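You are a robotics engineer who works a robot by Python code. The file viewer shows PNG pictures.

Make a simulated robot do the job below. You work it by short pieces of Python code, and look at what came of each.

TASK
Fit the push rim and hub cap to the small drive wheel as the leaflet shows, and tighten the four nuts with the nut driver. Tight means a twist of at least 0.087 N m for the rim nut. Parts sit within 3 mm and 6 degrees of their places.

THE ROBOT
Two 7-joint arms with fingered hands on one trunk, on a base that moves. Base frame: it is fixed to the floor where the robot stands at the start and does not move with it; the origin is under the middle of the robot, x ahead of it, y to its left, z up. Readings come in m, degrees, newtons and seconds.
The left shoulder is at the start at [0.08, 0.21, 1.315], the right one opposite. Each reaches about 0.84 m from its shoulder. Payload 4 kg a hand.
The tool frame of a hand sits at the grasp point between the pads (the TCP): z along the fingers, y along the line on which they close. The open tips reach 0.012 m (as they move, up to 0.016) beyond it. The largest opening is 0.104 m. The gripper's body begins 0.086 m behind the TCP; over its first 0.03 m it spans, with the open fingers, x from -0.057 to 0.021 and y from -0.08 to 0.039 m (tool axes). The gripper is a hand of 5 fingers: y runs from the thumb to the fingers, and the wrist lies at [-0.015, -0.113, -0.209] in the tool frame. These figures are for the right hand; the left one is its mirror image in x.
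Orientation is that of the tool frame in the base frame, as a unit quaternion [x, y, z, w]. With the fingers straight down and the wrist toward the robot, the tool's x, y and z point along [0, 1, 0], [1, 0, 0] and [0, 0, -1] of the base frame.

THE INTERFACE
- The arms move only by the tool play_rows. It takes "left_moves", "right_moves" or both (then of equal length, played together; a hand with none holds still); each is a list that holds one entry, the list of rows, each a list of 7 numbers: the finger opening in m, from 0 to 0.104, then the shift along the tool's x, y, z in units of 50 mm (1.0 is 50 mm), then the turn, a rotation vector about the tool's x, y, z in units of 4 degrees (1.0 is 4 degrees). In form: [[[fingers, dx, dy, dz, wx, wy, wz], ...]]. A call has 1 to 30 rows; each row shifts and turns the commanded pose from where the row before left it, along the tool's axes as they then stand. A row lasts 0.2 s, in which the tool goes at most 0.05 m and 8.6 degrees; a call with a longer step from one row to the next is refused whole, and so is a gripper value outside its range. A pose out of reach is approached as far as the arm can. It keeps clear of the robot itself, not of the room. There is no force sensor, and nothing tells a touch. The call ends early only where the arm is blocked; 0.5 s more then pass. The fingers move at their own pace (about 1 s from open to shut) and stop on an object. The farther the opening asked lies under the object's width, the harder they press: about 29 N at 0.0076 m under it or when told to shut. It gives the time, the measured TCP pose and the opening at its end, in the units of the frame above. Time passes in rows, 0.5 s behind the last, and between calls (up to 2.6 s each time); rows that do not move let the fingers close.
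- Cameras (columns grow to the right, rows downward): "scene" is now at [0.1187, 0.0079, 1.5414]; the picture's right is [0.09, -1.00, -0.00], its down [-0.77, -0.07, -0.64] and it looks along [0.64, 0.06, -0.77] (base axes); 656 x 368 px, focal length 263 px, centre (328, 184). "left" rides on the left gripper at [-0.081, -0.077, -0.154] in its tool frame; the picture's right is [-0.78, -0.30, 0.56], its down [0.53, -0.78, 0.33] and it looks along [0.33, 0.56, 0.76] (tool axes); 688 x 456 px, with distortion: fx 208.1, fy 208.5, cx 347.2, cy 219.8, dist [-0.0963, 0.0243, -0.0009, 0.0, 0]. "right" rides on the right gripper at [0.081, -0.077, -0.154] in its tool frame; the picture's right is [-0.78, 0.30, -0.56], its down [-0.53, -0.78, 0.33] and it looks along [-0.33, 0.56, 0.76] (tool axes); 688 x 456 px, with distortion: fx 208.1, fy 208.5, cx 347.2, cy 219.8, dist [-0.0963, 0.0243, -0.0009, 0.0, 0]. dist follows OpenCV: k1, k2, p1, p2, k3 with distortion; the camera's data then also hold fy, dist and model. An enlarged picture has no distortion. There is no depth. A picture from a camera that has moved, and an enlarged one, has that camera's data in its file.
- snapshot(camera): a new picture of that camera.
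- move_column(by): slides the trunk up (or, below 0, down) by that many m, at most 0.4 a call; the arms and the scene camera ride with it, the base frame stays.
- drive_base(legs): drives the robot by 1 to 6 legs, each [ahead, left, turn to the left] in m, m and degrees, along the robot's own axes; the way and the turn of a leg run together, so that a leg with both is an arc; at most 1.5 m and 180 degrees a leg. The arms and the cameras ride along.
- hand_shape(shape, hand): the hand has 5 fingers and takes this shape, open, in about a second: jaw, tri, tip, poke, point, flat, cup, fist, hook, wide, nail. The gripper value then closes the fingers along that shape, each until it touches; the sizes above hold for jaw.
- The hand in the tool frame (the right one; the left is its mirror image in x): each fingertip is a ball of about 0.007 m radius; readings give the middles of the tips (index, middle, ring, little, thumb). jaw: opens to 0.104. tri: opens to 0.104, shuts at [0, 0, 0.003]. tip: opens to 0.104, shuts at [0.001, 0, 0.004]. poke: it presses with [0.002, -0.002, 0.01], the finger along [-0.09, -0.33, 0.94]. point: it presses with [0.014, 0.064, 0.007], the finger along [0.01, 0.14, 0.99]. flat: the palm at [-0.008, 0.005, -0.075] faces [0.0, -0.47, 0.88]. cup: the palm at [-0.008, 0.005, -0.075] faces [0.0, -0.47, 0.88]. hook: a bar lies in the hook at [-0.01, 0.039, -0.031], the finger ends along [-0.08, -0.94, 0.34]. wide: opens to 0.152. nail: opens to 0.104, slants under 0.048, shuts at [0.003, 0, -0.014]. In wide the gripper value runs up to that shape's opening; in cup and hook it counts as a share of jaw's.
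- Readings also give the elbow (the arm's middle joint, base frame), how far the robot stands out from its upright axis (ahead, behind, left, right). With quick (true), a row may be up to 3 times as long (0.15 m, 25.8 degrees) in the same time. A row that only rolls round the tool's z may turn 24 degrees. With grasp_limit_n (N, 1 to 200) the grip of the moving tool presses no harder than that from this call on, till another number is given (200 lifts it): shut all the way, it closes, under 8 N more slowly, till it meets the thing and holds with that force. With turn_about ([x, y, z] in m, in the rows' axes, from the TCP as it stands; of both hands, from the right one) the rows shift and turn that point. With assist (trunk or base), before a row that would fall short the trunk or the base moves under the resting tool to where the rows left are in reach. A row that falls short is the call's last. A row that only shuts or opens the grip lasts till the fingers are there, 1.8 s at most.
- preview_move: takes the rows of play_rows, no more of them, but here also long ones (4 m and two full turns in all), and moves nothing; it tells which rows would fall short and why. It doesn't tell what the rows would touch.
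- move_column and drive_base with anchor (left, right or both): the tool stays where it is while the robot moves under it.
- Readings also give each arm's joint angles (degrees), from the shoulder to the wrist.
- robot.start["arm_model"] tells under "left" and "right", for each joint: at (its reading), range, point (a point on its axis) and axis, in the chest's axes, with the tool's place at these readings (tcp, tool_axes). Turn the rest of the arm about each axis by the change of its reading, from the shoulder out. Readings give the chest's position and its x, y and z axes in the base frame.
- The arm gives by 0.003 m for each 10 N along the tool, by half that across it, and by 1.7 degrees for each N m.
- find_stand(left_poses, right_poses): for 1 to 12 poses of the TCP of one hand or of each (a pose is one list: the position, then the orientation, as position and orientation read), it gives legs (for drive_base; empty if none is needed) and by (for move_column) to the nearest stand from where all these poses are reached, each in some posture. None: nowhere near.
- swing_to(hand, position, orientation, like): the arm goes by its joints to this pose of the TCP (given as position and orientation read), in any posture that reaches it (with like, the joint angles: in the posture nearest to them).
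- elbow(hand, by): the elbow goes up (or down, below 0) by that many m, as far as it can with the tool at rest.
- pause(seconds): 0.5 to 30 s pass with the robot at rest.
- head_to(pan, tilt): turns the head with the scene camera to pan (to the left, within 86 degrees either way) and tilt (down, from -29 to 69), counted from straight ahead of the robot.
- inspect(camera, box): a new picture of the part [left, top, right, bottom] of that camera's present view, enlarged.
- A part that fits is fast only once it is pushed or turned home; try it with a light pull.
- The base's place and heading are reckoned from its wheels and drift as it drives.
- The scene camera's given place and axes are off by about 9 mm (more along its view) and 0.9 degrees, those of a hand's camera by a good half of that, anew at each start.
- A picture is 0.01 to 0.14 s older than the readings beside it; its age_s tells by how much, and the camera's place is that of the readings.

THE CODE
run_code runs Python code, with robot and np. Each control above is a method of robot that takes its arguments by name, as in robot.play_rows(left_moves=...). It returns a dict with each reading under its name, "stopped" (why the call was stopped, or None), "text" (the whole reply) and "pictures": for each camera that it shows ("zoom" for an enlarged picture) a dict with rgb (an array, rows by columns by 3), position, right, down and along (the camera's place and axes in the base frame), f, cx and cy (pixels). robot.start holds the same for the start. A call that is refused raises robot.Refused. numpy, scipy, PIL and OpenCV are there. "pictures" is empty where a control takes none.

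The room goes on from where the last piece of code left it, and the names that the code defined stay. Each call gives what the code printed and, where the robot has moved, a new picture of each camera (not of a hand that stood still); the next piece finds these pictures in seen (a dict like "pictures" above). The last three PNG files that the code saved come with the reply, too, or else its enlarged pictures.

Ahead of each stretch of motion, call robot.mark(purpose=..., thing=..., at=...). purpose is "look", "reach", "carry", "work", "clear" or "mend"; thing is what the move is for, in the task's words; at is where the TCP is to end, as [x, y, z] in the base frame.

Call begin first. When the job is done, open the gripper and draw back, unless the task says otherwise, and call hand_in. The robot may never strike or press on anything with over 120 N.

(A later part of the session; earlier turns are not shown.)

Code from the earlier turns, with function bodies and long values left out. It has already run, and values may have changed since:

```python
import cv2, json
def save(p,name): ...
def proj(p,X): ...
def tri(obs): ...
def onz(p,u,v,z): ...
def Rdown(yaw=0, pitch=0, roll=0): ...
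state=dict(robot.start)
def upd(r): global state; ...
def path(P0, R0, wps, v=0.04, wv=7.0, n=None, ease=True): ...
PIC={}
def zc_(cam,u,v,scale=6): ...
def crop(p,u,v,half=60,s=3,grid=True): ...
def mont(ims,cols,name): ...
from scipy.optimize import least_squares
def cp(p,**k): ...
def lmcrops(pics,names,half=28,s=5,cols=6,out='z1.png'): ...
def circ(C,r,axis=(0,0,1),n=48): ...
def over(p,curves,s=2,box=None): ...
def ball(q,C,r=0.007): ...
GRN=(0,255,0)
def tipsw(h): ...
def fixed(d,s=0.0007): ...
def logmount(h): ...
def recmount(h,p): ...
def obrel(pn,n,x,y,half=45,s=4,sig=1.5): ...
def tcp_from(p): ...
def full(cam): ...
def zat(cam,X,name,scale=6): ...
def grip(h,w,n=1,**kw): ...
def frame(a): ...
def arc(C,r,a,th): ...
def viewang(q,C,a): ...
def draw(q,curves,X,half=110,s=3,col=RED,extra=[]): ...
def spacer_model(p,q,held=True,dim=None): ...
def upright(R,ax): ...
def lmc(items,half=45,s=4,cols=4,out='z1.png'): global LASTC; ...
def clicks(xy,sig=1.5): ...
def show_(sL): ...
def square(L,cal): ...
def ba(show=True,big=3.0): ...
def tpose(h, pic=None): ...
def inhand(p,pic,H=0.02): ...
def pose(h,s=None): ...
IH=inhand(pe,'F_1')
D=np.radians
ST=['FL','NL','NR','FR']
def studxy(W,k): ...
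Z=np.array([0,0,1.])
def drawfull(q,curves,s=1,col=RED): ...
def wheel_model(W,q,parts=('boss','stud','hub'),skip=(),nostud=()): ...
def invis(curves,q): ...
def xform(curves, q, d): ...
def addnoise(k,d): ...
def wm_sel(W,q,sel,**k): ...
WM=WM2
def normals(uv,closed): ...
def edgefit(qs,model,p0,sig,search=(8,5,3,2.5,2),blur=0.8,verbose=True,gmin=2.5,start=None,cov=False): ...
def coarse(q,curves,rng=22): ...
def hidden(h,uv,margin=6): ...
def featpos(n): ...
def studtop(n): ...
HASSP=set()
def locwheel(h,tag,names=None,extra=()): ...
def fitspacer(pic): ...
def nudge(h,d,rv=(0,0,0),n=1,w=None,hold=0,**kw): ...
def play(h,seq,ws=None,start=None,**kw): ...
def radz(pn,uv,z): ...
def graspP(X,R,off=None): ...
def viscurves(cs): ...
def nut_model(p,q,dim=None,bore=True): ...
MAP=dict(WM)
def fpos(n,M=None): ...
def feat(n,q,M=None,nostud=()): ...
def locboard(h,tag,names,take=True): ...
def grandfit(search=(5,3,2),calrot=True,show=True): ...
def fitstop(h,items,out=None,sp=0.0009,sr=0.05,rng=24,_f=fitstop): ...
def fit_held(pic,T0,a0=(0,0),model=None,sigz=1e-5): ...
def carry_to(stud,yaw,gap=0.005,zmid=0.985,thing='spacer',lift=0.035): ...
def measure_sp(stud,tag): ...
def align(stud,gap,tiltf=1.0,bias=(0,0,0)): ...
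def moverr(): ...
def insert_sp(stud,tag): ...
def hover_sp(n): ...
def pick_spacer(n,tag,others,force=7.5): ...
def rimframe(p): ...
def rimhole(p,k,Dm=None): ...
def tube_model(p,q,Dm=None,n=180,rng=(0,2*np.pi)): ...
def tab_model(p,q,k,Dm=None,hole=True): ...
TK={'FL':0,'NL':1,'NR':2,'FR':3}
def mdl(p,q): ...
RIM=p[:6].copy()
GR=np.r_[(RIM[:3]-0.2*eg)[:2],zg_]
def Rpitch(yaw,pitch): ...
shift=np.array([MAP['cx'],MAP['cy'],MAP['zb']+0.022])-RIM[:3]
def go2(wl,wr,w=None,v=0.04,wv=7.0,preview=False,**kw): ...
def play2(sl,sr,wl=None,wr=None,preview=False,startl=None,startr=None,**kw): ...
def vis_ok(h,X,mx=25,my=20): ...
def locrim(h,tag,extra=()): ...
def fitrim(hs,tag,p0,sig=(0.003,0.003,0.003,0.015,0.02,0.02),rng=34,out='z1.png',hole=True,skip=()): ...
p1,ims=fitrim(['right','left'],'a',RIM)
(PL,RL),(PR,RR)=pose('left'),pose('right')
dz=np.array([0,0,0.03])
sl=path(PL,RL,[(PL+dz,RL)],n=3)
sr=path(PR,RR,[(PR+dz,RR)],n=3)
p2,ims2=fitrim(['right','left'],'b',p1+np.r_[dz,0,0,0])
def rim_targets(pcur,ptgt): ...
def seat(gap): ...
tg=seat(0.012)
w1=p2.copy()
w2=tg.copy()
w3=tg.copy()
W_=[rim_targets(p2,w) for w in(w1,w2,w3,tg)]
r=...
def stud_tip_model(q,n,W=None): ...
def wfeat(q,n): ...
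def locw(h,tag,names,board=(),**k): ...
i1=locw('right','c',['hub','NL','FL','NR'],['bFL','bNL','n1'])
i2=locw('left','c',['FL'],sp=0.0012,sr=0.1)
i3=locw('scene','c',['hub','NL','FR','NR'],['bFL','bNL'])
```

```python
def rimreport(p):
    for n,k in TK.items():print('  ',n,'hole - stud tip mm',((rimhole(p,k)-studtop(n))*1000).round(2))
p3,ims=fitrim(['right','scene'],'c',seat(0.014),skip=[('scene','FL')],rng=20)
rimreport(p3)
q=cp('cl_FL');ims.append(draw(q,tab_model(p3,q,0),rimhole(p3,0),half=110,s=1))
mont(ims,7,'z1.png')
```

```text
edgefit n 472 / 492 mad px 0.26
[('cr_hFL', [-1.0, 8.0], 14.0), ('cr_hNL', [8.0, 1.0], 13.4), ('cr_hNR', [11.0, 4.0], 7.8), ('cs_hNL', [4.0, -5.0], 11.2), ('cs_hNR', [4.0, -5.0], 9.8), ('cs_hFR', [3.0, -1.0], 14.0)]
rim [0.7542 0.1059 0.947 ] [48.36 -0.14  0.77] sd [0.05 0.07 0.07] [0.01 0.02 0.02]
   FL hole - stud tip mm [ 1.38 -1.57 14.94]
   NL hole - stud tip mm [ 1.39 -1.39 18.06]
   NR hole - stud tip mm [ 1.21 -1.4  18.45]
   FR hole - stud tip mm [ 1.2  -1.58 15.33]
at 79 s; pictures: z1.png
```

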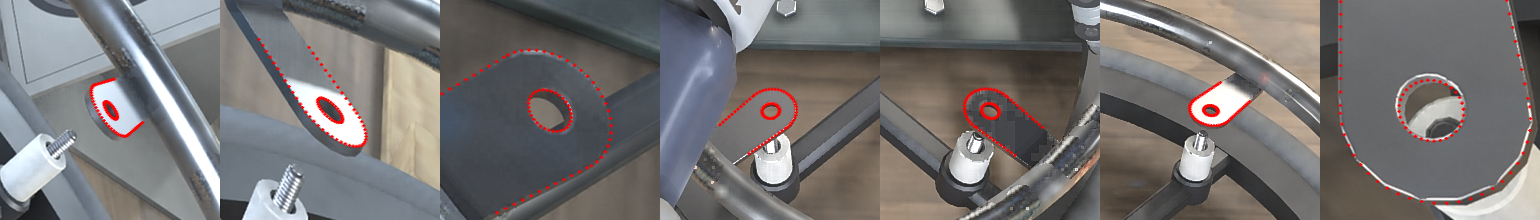

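```python
def rim_move(pcur,wps,n=None):
    W_=[rim_targets(pcur,w) for w in wps]
    return play2([w[0] for w in W_],[w[1] for w in W_])
def rim_measure(tag,p0):
    i1=locw('right',tag,['hub','NL','FL'],['bFL','bNL','n1']);i3=locw('scene',tag,['hub','NL','FR','NR'],['bNL'])
    p,ims=fitrim(['right','scene'],tag,p0,skip=[('scene','FL')],rng=22);rimreport(p)
    zat('left',studtop('FL'),tag+'l_FL')
    mont(ims+[crop(PIC[tag+'l_FL'],344,226,110,1,False)],7,'z1.png');return p
rim_move(p3,[seat(0.010),seat(0.006),seat(0.0035)])
p4=rim_measure('d',seat(0.0035))
```

```text
left [0.8192 0.2995 0.9421] err [ 0.   1.  -0.9] [-0.16 -0.05 -0.03] w 0.0067
right [ 0.6889 -0.0813  0.9433] err [-0.6 -1.3 -0.7] [-0.02 -0.14 -0.03] w 0.0097
t 79.7 rows 3
edgefit n 359 / 462 mad px 0.31
stop ('right', 79.7) corr mm [1.2  1.13 0.32] deg [0.094 0.034 0.027] sd [0.1  0.1  0.08] [('dr_hub', [-4.0, 4.0], 11.6), ('dr_NL', [-6.0, 4.0], 10.1), ('dr_FL', [-3.0, 3.0], 11.6), ('dr_bFL', [-2.0, 8.0], 14.0), ('dr_bNL', [-19.0, 17.0], 14.0), ('dr_n1', [-4.0, 10.0], 12.2)]
edgefit n 303 / 392 mad px 0.22
stop ('scene', 79.7) corr mm [-0.52  0.    0.21] deg [-0.002 -0.003 -0.004] sd [0.41 0.5  0.39] [('ds_hub', [-1.0, 0.0], 13.4), ('ds_NL', [-1.0, -1.0], 8.7), ('ds_FR', [-1.0, 0.0], 8.4), ('ds_NR', [0.0, -1.0], 9.9), ('ds_bNL', [-1.0, -1.0], 14.0)]
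edgefit n 481 / 492 mad px 0.25
[('dr_hFL', [-1.0, -4.0], 14.0), ('dr_hNL', [-5.0, 5.0], 13.1), ('dr_hNR', [0.0, 3.0], 8.1), ('ds_hNL', [0.0, 2.0], 9.7), ('ds_hNR', [-1.0, 0.0], 9.1), ('ds_hFR', [-2.0, -3.0], 14.0)]
rim [0.7528 0.1079 0.936 ] [48.61 -0.17 -0.51] sd [0.05 0.07 0.07] [0.01 0.02 0.02]
   FL hole - stud tip mm [-0.52  0.94  6.33]
   NL hole - stud tip mm [-0.46  0.12  4.32]
   NR hole - stud tip mm [0.36 0.17 5.11]
   FR hole - stud tip mm [0.3  0.99 7.12]
at 80 s; pictures: scene, right, left, z1.png
```

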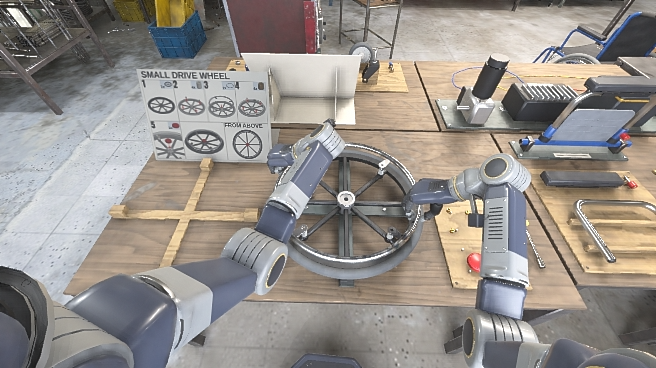

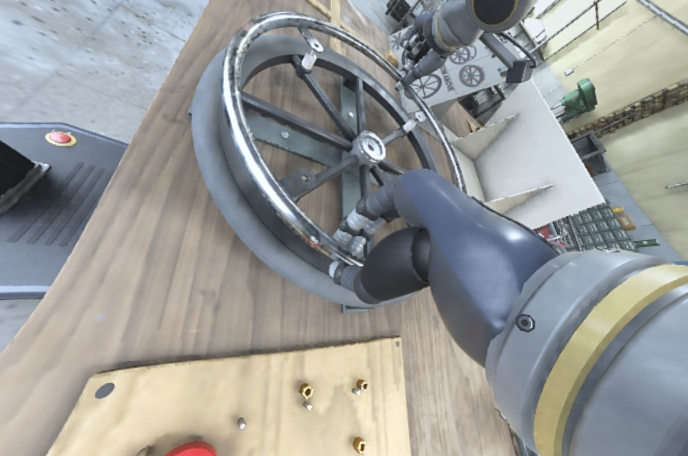

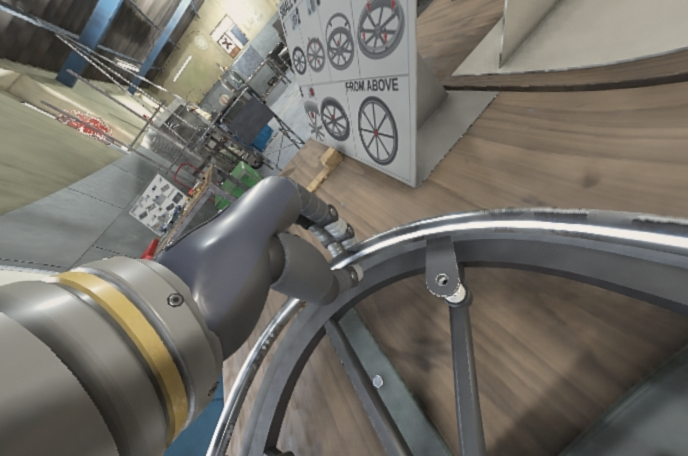

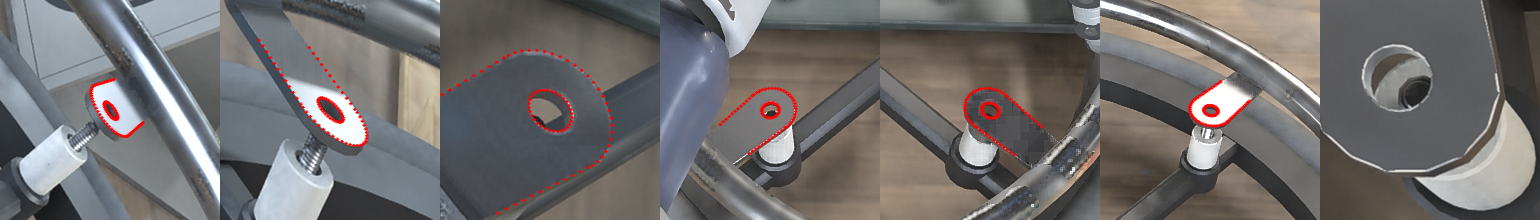

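```python
def mix(p,t,f):
    o=p+(t-p)*f;o[2]=t[2];return o
rim_move(p4,[mix(p4,seat(0.0028),0.8),mix(p4,seat(0.0),0.8),mix(p4,seat(-0.002),0.8),mix(p4,seat(-0.0042),0.8)])
p5=rim_measure('e',seat(-0.003))
mont([PIC[n]['rgb'][113:339,200:490] for n in['el_FL','er_hNR','er_hNL','er_hFL']]+[PIC[n]['rgb'][70:296,183:473] for n in['es_hFR','es_hNR','es_hNL']],4,'z2.png')
```

```text
left [0.8211 0.2991 0.9355] err [1.3 0.3 0.8] [0.13 0.13 0.08] w 0.0067
right [ 0.6868 -0.0796  0.9365] err [-2.8  0.5  0.3] [-0.17  0.1   0.25] w 0.0097
t 81.0 rows 4
edgefit n 349 / 462 mad px 0.32
stop ('right', 81.0) corr mm [ 2.69 -0.14 -0.47] deg [ 0.08   0.049 -0.097] sd [0.1  0.09 0.08] [('er_hub', [-8.0, -7.0], 11.4), ('er_NL', [-10.0, -7.0], 10.2), ('er_FL', [-6.0, -4.0], 9.9), ('er_bFL', [-4.0, 0.0], 14.0), ('er_bNL', [-30.0, 7.0], 11.0), ('er_n1', [-6.0, 2.0], 12.5)]
edgefit n 316 / 392 mad px 0.22
stop ('scene', 81.0) corr mm [-0.52 -0.02  0.34] deg [ 0.001  0.007 -0.004] sd [0.41 0.5  0.4 ] [('es_hub', [-1.0, 0.0], 13.4), ('es_NL', [0.0, -6.0], 8.7), ('es_FR', [-1.0, -1.0], 8.4), ('es_NR', [0.0, -1.0], 10.2), ('es_bNL', [-1.0, -2.0], 14.0)]
edgefit n 467 / 492 mad px 0.25
[('er_hFL', [-3.0, 5.0], 13.9), ('er_hNL', [1.0, 2.0], 13.4), ('er_hNR', [-2.0, 1.0], 7.7), ('es_hNL', [-3.0, -1.0], 9.5), ('es_hNR', [-2.0, 0.0], 8.3), ('es_hFR', [0.0, 2.0], 12.3)]
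rim [0.7533 0.1076 0.9284] [48.27  0.1   0.27] sd [0.05 0.07 0.07] [0.01 0.02 0.02]
   FL hole - stud tip mm [ 0.68  0.02 -2.18]
   NL hole - stud tip mm [ 0.65  0.57 -1.11]
   NR hole - stud tip mm [ 0.09  0.54 -1.58]
   FR hole - stud tip mm [ 0.12 -0.02 -2.65]
at 81 s; pictures: scene, right, left, z1.png, z2.png
```

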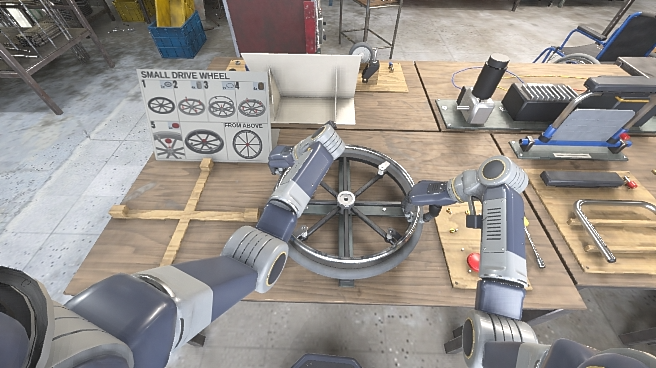

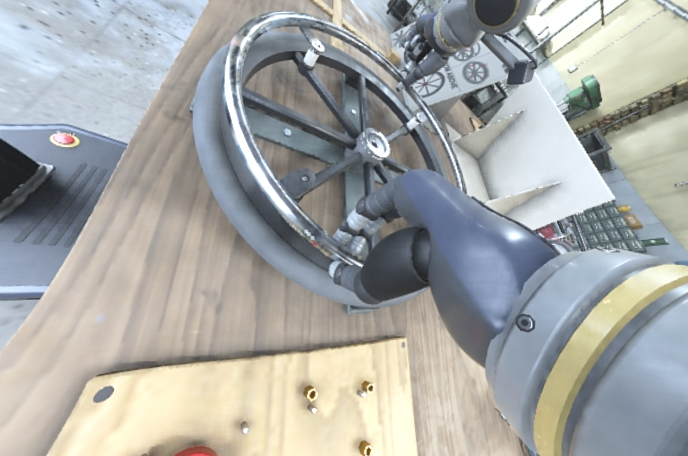

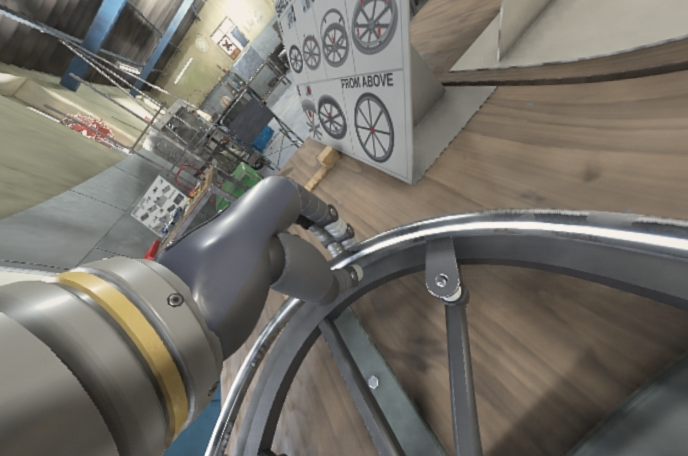

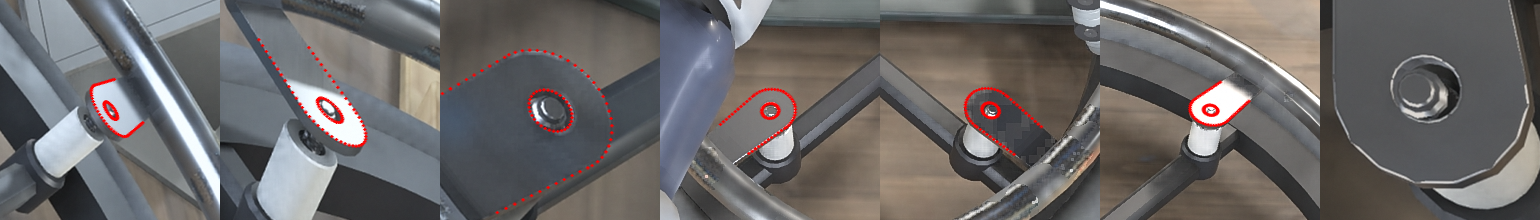

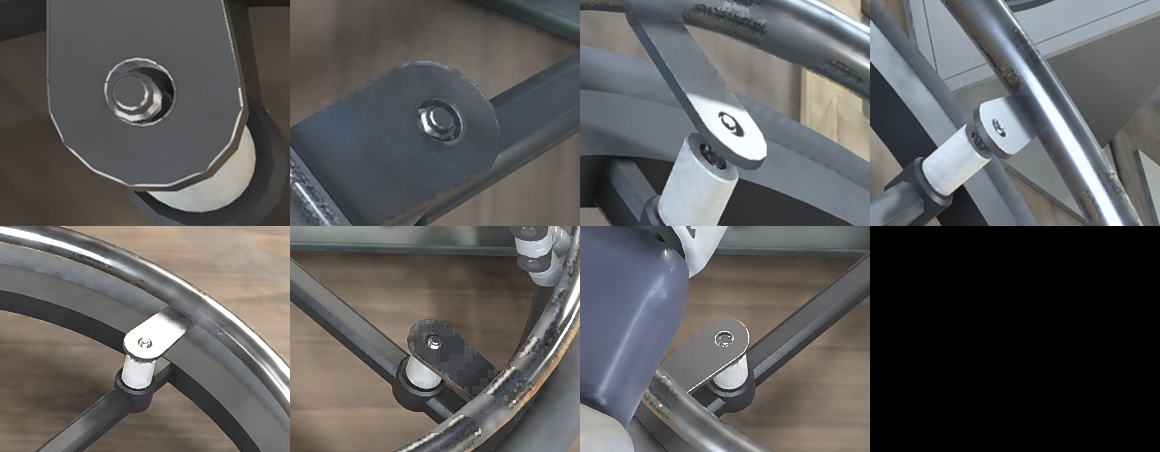

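```python
a=rim_targets(p5,mix(p5,seat(-0.0075),0.7));b=rim_targets(p5,mix(p5,seat(-0.0100),0.7))
play2([a[0],b[0]],[a[1],b[1]])
p6=rim_measure('f',seat(-0.0095))
mont([PIC[n]['rgb'][113:339,200:490] for n in['fl_FL','fr_hNR','fr_hNL','fr_hFL']]+[PIC[n]['rgb'][70:296,183:473] for n in['fs_hFR','fs_hNR','fs_hNL']],4,'z2.png')
```

```text
left [0.8188 0.2994 0.9291] err [-1.7  0.4 -0.8] [ 0.08  0.18 -0.07] w 0.0067
right [ 0.6879 -0.0796  0.9312] err [-1.5  0.4  0.8] [ 0.24 -0.23  0.04] w 0.0097
t 81.7 rows 2
edgefit n 372 / 462 mad px 0.3
stop ('right', 81.7) corr mm [1.72 0.32 0.16] deg [-0.014  0.004 -0.115] sd [0.09 0.08 0.07] [('fr_hub', [-7.0, -3.0], 11.7), ('fr_NL', [-8.0, -5.0], 12.0), ('fr_FL', [-5.0, -3.0], 11.2), ('fr_bFL', [-5.0, -1.0], 13.7), ('fr_bNL', [-21.0, 7.0], 13.7), ('fr_n1', [-6.0, 2.0], 12.9)]
edgefit n 311 / 392 mad px 0.24
stop ('scene', 81.7) corr mm [-0.49 -0.07  0.32] deg [-0.     0.008 -0.002] sd [0.41 0.49 0.4 ] [('fs_hub', [-1.0, 0.0], 13.2), ('fs_NL', [-1.0, -1.0], 7.7), ('fs_FR', [5.0, -28.0], 9.7), ('fs_NR', [0.0, -1.0], 10.1), ('fs_bNL', [-1.0, -1.0], 14.0)]
edgefit n 461 / 492 mad px 0.29
[('fr_hFL', [-1.0, -1.0], 12.4), ('fr_hNL', [1.0, 0.0], 12.1), ('fr_hNR', [3.0, -3.0], 7.8), ('fs_hNL', [0.0, -2.0], 9.9), ('fs_hNR', [-1.0, -1.0], 10.1), ('fs_hFR', [-1.0, -2.0], 12.3)]
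rim [0.7532 0.108  0.9233] [48.42 -0.13 -0.01] sd [0.05 0.07 0.08] [0.01 0.03 0.03]
   FL hole - stud tip mm [ 0.34  0.69 -7.18]
   NL hole - stud tip mm [ 0.34  0.66 -7.18]
   NR hole - stud tip mm [ 0.37  0.66 -6.67]
   FR hole - stud tip mm [ 0.37  0.69 -6.67]
at 82 s; pictures: scene, right, left, z1.png, z2.png
```

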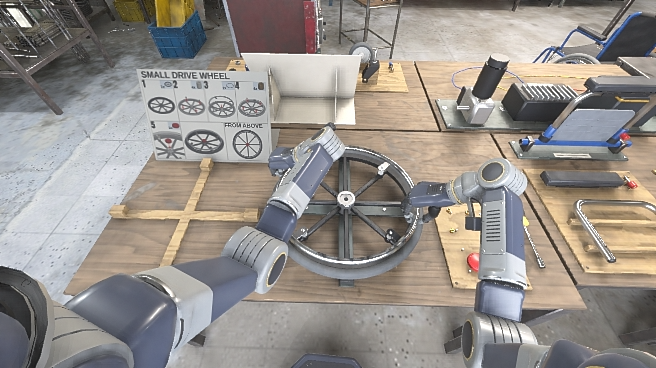

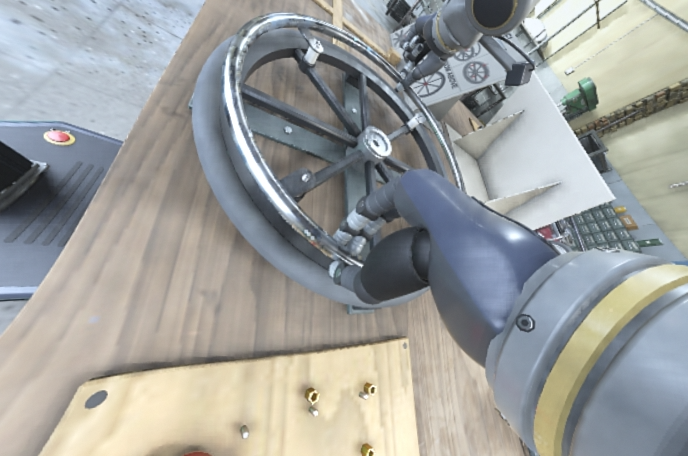

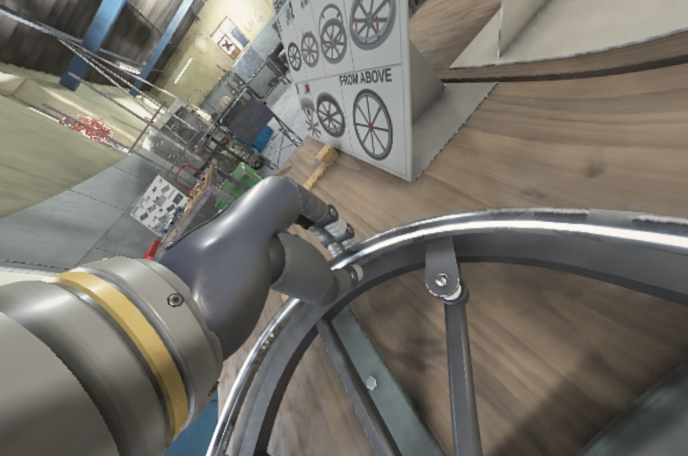

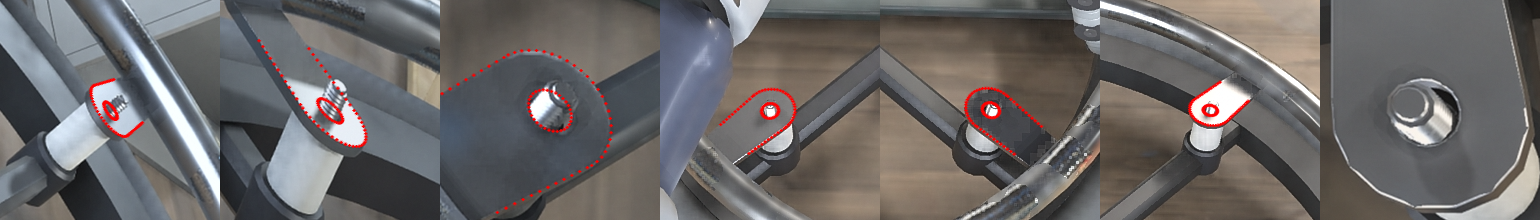

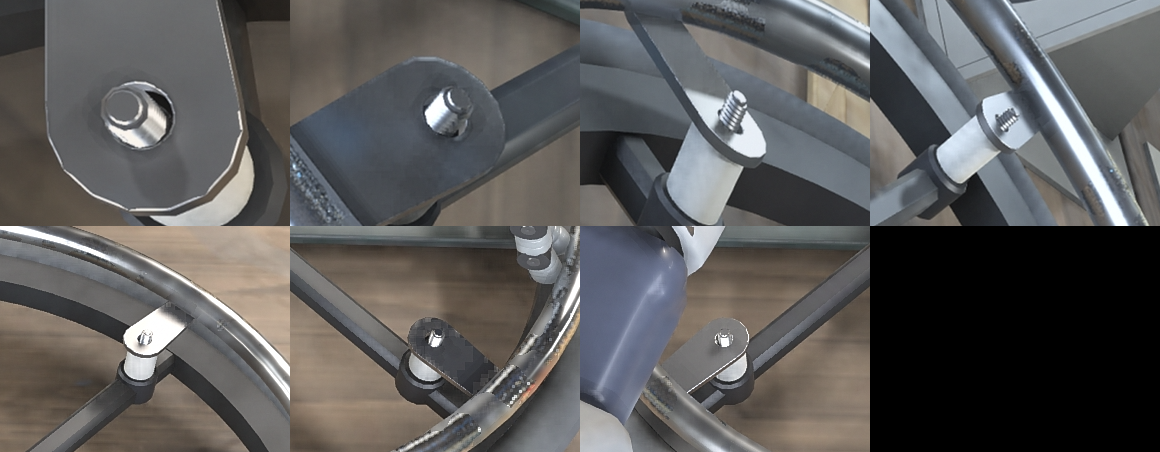

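```python
zat('right',fpos('n2'),'f_n2');zat('right',fpos('n1'),'f_n1');zat('right',fpos('n4'),'f_n4')
ims=[]
for pn,n in [('f_n1','n1'),('J_n1','n1'),('T_n1','n1'),('f_n2','n2'),('J_n2','n2'),('O_n2','n2'),('J_n3','n3'),('E_9','n3'),('Ws_cap','n3')]:
    q=cp(pn);uv=proj(q,fpos(n));c=crop(q,uv[0],uv[1],130 if pn!='Ws_cap' else 65,2 if pn!='Ws_cap' else 4,True);cv2.putText(c,pn,(200,500),0,0.8,GRN,2);ims.append(c)
mont(ims,3,'z1.png')
```

```text
at 82 s; pictures: z1.png
```

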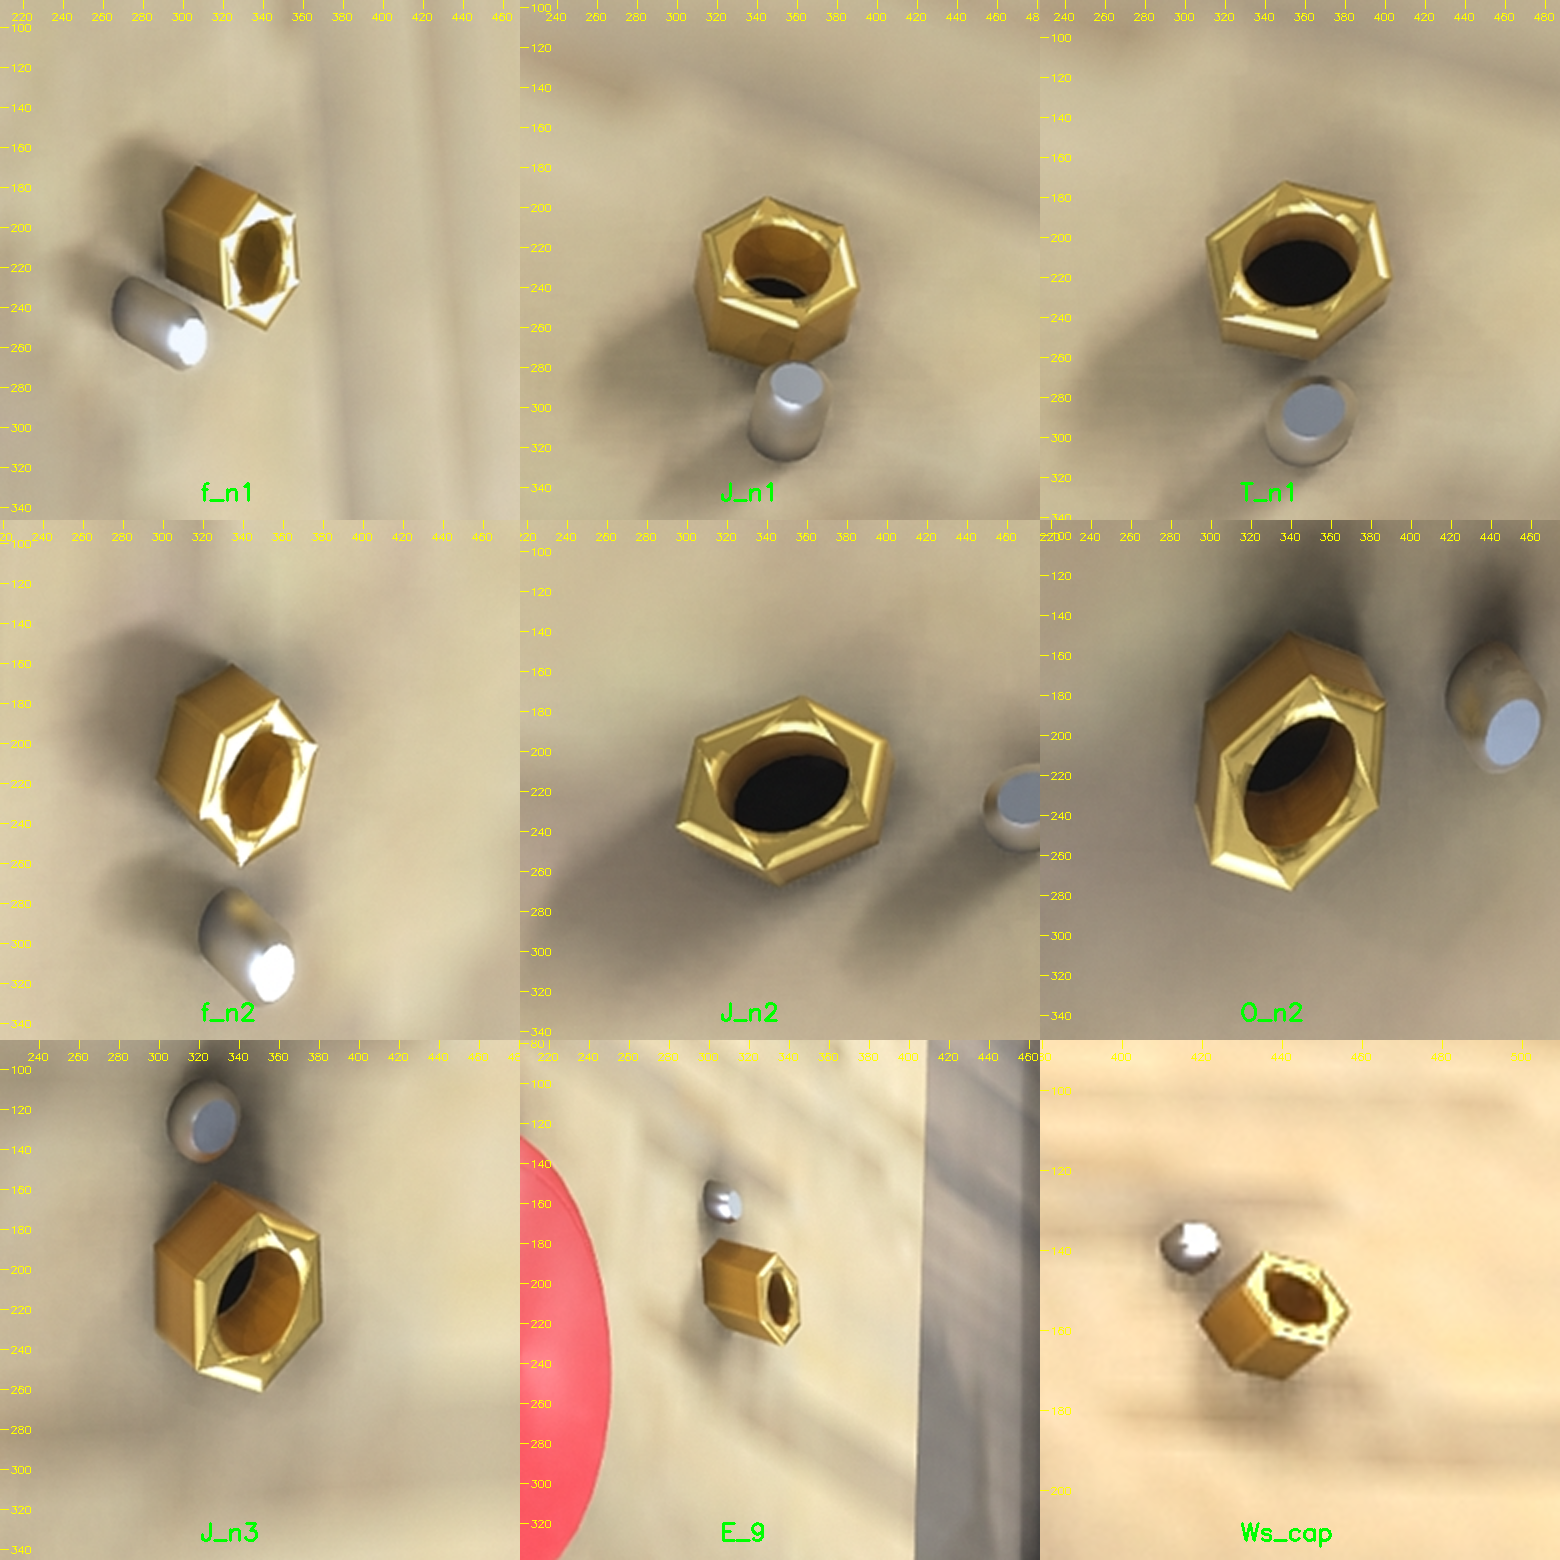

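```python
PIN={}
PIN['n1']=tri([(cp('f_n1'),302,257),(cp('J_n1'),354.5,288.5),(cp('T_n1'),364,286)])
PIN['n2']=tri([(cp('f_n2'),354,314),(cp('O_n2'),450,198.5),(cp('B_1'),166,437)])
PIN['n3']=tri([(cp('J_n3'),326.5,127),(cp('E_9'),312,161),(cp('Ws_cap'),419,137)])
for n,(X,e) in PIN.items():
    d=X-fpos(n);print(n,X,e,'height',(X[2]-MAP['zB'])*1000,'dist',np.linalg.norm(d[:2])*1000,'dir',np.degrees(np.arctan2(d[1],d[0])))
for n,pns in [('n1',['f_n1','J_n1','T_n1','K_n1']),('n2',['f_n2','J_n2','O_n2','K_n2','C_4']),('n3',['J_n3','K_n3','C_5']),('n4',['J_n4','T_n4','U_n4','O_n4'])]:
    qs=[cp(x) for x in pns];best=[]
    for a in range(0,60,3):
        best.append((sum(coarse(q,nut_model(np.r_[fpos(n),D(a),0,0],q),2)[1] for q in qs),a))
    a=max(best)[1]
    p=edgefit(qs,lambda p,q:nut_model(np.r_[p[:2],fpos(n)[2],p[2],0,0],q),np.r_[fpos(n)[:2],D(a)],[0.001,0.001,0.1],search=(3,2,2))
    print(n,a,np.degrees(p[2]),(p[:2]-fpos(n)[:2])*1000,np.degrees(MAP[n+'a']));MAP[n+'x'],MAP[n+'y'],MAP[n+'a']=p
```

```text
n1 [ 0.7619 -0.2125  0.8691] [0.4, 0.4, 0.3] height 9.748300272252596 dist 10.520980921325547 dir -153.00981926747733
n2 [ 0.7019 -0.2164  0.8691] [0.1, 0.1, 0.1] height 9.750686901684013 dist 13.59435876206112 dir -78.574844652345
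n3 [ 0.6475 -0.3095  0.8634] [0.2, 0.3, 0.3] height 4.098028556033917 dist 11.090348772703502 dir 27.238765050749667
edgefit n 317 / 560 mad px 0.49
n1 33 33.61387817967356 [ 0.0575 -0.0019] 33.927365079946256
edgefit n 375 / 700 mad px 0.51
n2 18 17.17477279303168 [-0.0377 -0.0405] 16.378584568220028
edgefit n 244 / 420 mad px 0.49
n3 18 18.708845222342966 [-0.0172 -0.028 ] 19.26006327053612
edgefit n 300 / 560 mad px 0.49
n4 57 56.63489973766303 [0.1446 0.0059] 55.12289497776375
at 82 s; pictures: none, as the robot has not moved
```

```python
(PL,RL),(PR,RR)=pose('left'),pose('right')
robot.mark(purpose='clear',thing='push rim',at=(PR+[0,0,0.045]).tolist())
zs=[0,0.008,0.028,0.05]
play2([(PL+[0,0,z],RL) for z in zs],[(PR+[0,0,z],RR) for z in zs],[0.038]*4,[0.038]*4)
NOFF=np.array([0.001,0.0,0.0])
def nutP(n,R,dz=0.0):
    X=fpos(n).copy();X[2]=MAP['zB']+0.0117+dz;return X-R@NOFF
Rn=Rdown(np.degrees(MAP['n4a'])-30);g=nutP('n4',Rn)
robot.mark(purpose='reach',thing='nut',at=g.tolist())
upd(robot.hand_shape(shape='tip',hand='right'))
(PL,RL),(PR,RR)=pose('left'),pose('right')
wl=[(np.array([0.76,0.42,1.02]),Rpitch(45,5)),(np.array([0.68,0.56,1.03]),Rdown(20))]
wr=[(np.r_[PR[:2]*0.45+g[:2]*0.55,0.965],Rdown(45)),(g+[0,0,0.045],Rn),(g+[0,0,0.025],Rn)]
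n=max(len(path(PL,RL,wl)),len(path(PR,RR,wr)))
play2(path(PL,RL,wl,n=n),path(PR,RR,wr,n=n),[0.038]*n,[0.026]*n)
print(state['right_fingertips'])
ims=locboard('right','g',[n for n in ['n1','n2','n4','bFL'] if vis_ok('right',fpos(n))])
PIC['g_1']=zc_('right',335,255);q=cp('g_1');P,R=pose('right');tp=np.array(state['right_fingertips'])@R.T+P
print((P-g)*1000)
mont(ims,6,'z1.png');mont([over(q,[(ball(q,t),GRN) for t in tp[[0,4]]],1)],1,'z2.png')
```

```text
left [0.8181 0.3018 0.9796] err [-0.8  2.5  0.5] [-0.13 -0.03 -0.11] w 0.0394
right [ 0.6881 -0.0806  0.9808] err [-1.6 -1.1 -0.6] [-0.08 -0.08  0.02] w 0.0388
t 84.0 rows 4
left [0.6808 0.5558 1.0299] err [ 0.8 -4.2 -0.1] [-0.03 -0.1  -0.05] w 0.0394
right [ 0.7677 -0.2659  0.8955] err [-0.6 -1.7 -0.6] [-0.1   0.21 -0.01] w 0.0264
t 88.1 rows 9
[[0.0004, 0.0197, 0.0046], [-0.0092, -0.0035, -0.0468], [-0.0247, -0.0067, -0.055], [-0.0367, -0.0079, -0.0612], [0.0004, -0.0209, 0.0032]]
edgefit n 258 / 444 mad px 0.34
stop ('right', 88.1) corr mm [1.17 0.94 0.52] deg [-0.004  0.004  0.01 ] sd [0.14 0.16 0.15] [('g_n1', [-3.0, 8.0], 10.8), ('g_n2', [-5.0, 11.0], 9.3), ('g_n4', [-3.0, 9.0], 11.5), ('g_bFL', [-3.0, 6.0], 14.0)]
[ 0.5636 -0.7101 24.9528]
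at 88 s; pictures: scene, right, left, z1.png, z2.png
```

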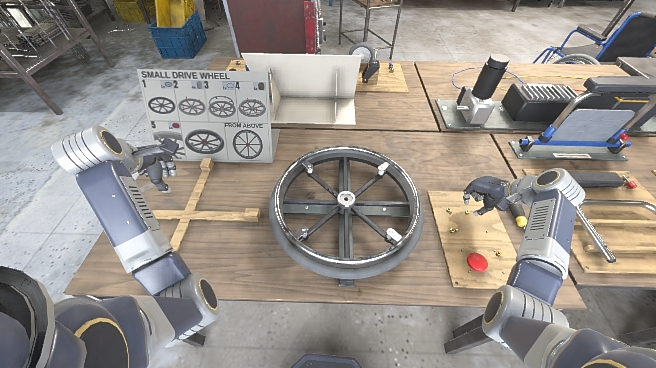

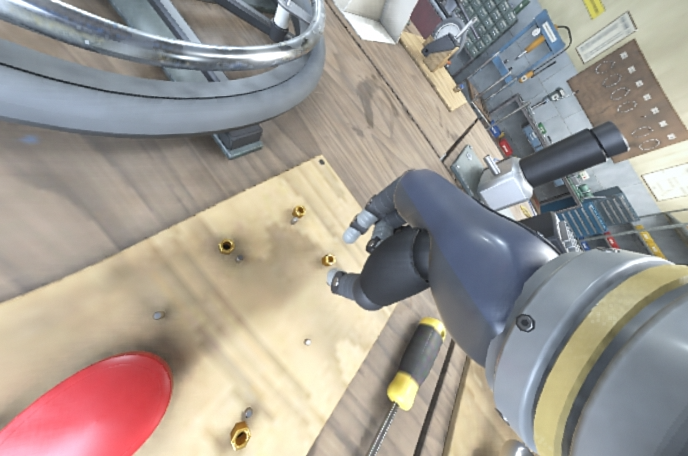

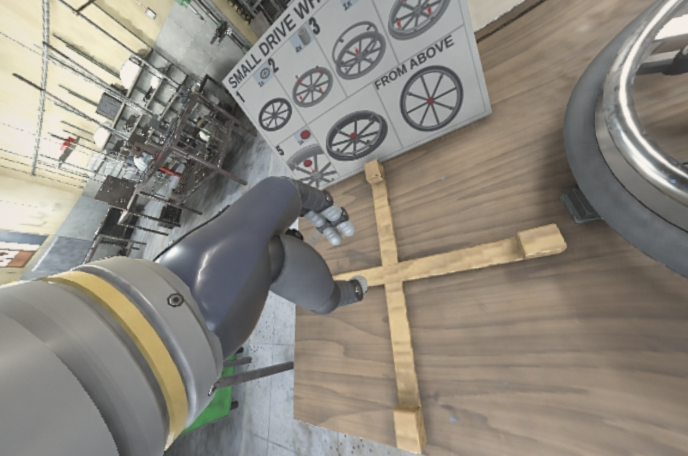

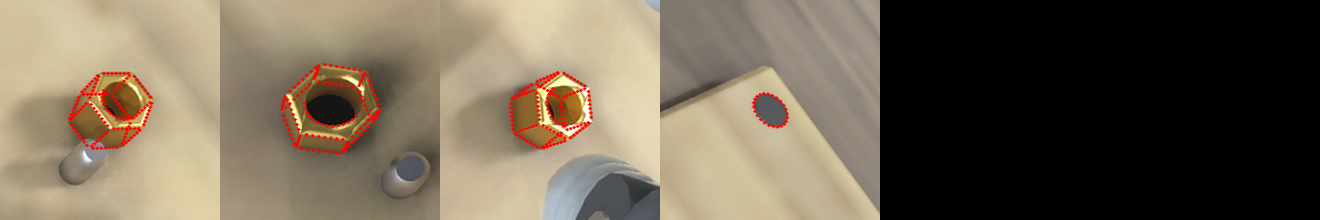

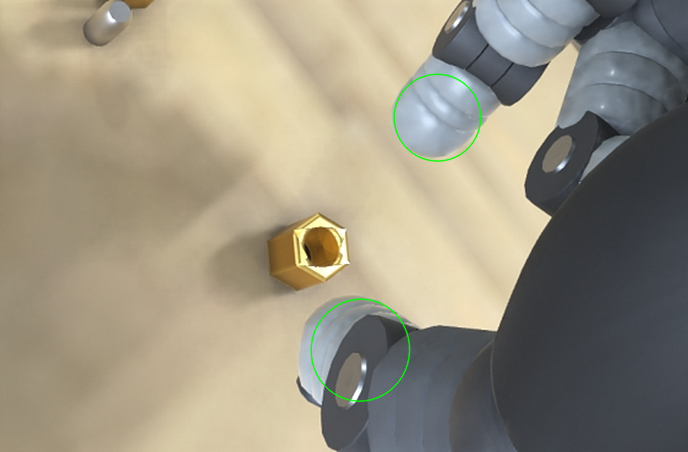

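```python
PIC['g_drv']=zc_('right',415,368,3.5);PIC['g_drv2']=zc_('right',385,420,5);PIC['g_cap']=zc_('right',95,400,3);PIC['g_full']=dict(full('right'))
def nut_down(n,Rn,tag,w=0.026,dz=0):
    g=nutP(n,Rn,dz);P,R=pose('right')
    play('right',path(P,R,[(g+[0,0,0.014],Rn),(g,Rn)],n=3),ws=[w]*3)
    ims=locboard('right',tag,[m for m in LEFT_ON_BOARD+['bFL','bNL','bNR'] if m==n or vis_ok('right',fpos(m))])
    P,R=pose('right');print('err',(P-g)*1000,'nut top in tool',R.T@(fpos(n)-P)*1000,state['right_fingertips'][0],state['right_fingertips'][4])
    PIC[tag+'_1']=zc_('right',340,255);mont(ims,6,'z1.png');save(PIC[tag+'_1'],'z2.png')
LEFT_ON_BOARD=['n1','n2','n3','n4']
nut_down('n4',Rn,'h')
```

```text
edgefit n 243 / 444 mad px 0.44
stop ('right', 89.0) corr mm [ 0.71 -0.78 -1.26] deg [-0.022  0.019  0.006] sd [0.11 0.13 0.14] [('h_n1', [-3.0, -6.0], 10.3), ('h_n2', [-9.0, -5.0], 9.5), ('h_n4', [-2.0, -3.0], 9.1), ('h_bFL', [-2.0, -8.0], 14.0)]
err [-0.0112  0.1034  1.4665] nut top in tool [ 0.9081 -0.048   2.863 ] [0.0004, 0.0197, 0.0046] [0.0004, -0.0209, 0.0032]
at 89 s; pictures: scene, right, z1.png, z2.png
```

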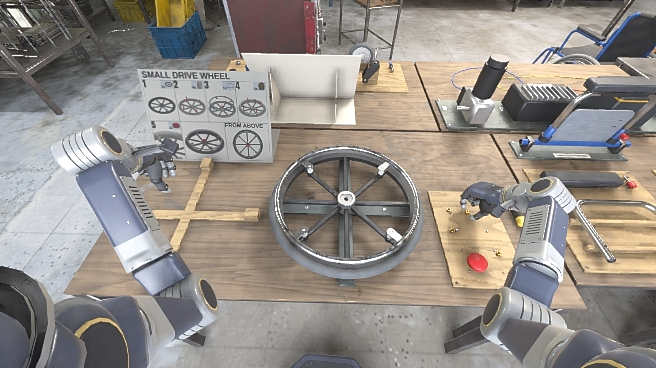

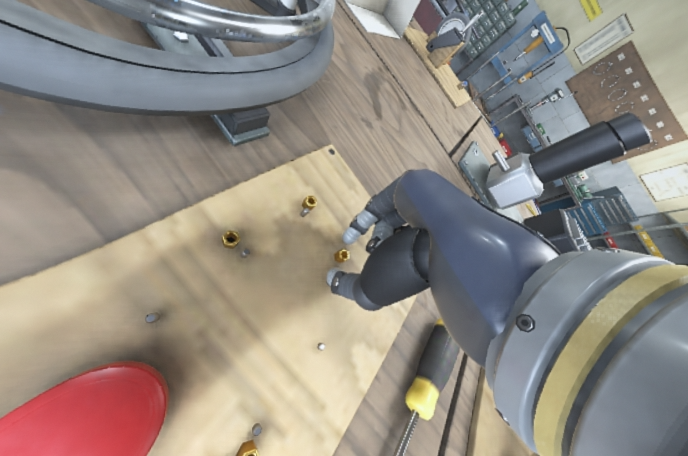

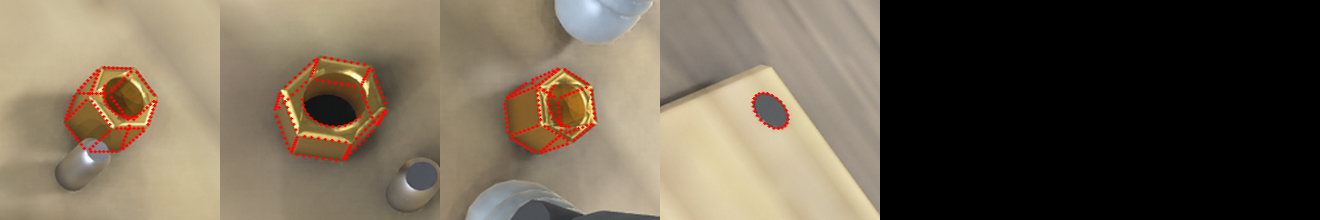

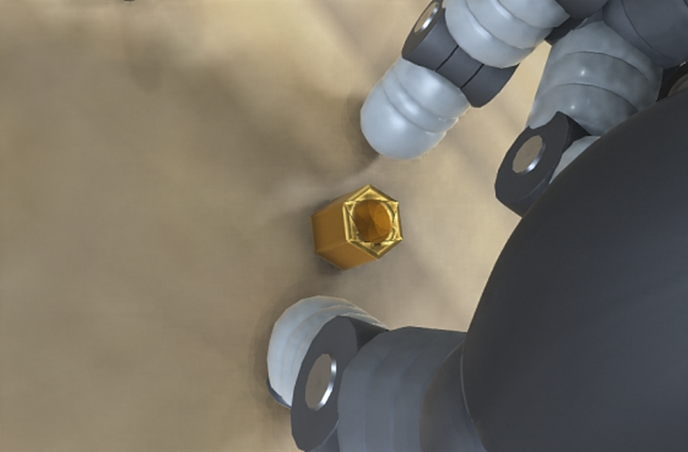

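```python
def held_nut_model(p,q):
    cs=nut_model(p,q);return cs
def fit_nut(pic,T0,ang,a0=(0,0),sigz=1e-5,rng=30,sa=0.15,st=0.08,angs=(0,)):
    q=cp(pic);best=None
    for da in angs:
        p0=np.r_[T0,ang+D(da),a0];sh,sc=coarse(q,nut_model(p0,q),rng)
        if best is None or sc>best[0]:best=(sc,sh,p0)
    sc,sh,p0=best;uv=proj(q,p0[:3])+sh;p0[:3]=onz(q,uv[0],uv[1],p0[2])
    pe=edgefit([q],nut_model,p0,[0.002,0.002,sigz,sa,st,st],search=(5,3,2,2))
    return pe,draw(q,viscurves(nut_model(pe,q)),pe[:3]-[0,0,0.004],half=90,s=4)
def nut_inhand(pe,pic):
    IH.update(inhand(np.r_[pe[:3],pe[4:6]],pic,H=0.0102));P,R=tpose('right',pic)
    IH['ang']=pe[3]-np.arctan2(R[1,1],R[0,1]);print({k:(v*1000).round(2) if k!='ang' else round(np.degrees(v)%60,1) for k,v in IH.items()})
P,R=pose('right');Pd=P+[0,0,-0.0018]
play('right',[(Pd,R),(Pd,R)],ws=[0.026,0.0],grasp_limit_n=6)
print(state['right_width'],state['right_fingertips'][0],state['right_fingertips'][4])
LEFT_ON_BOARD.remove('n4')
ims=locboard('right','i',['n1','n2','bFL']);PIC['i_1']=zc_('right',340,255)
pe,im=fit_nut('i_1',fpos('n4'),MAP['n4a'],angs=(-10,0,10));nut_inhand(pe,'i_1');print((pose('right')[0]-P)*1000,(pe[:3]-fpos('n4'))*1000)
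mont([im,crop(PIC['i_1'],350,230,120,3,False)],2,'z1.png')
```

```text
0.0068 [0.0009, 0.0089, 0.0041] [0.0002, -0.0125, 0.0033]
edgefit n 173 / 304 mad px 0.28
stop ('right', 90.7) corr mm [ 0.61 -0.19  0.79] deg [-0.    -0.012  0.011] sd [0.12 0.14 0.18] [('i_n1', [-6.0, 3.0], 10.5), ('i_n2', [-7.0, 4.0], 8.7), ('i_bFL', [-5.0, 2.0], 14.0)]
edgefit n 49 / 140 mad px 0.78
{'top': array([ 1.55, -0.31,  3.06]), 'bot': array([ 1.34, -0.24, 13.26]), 'ax': array([  20.73,   -7.  , -999.76]), 'ang': np.float64(21.2)}
[0.6265 0.2967 0.2039] [ 0.1114  0.7533 -0.    ]
at 91 s; pictures: scene, right, z1.png
```

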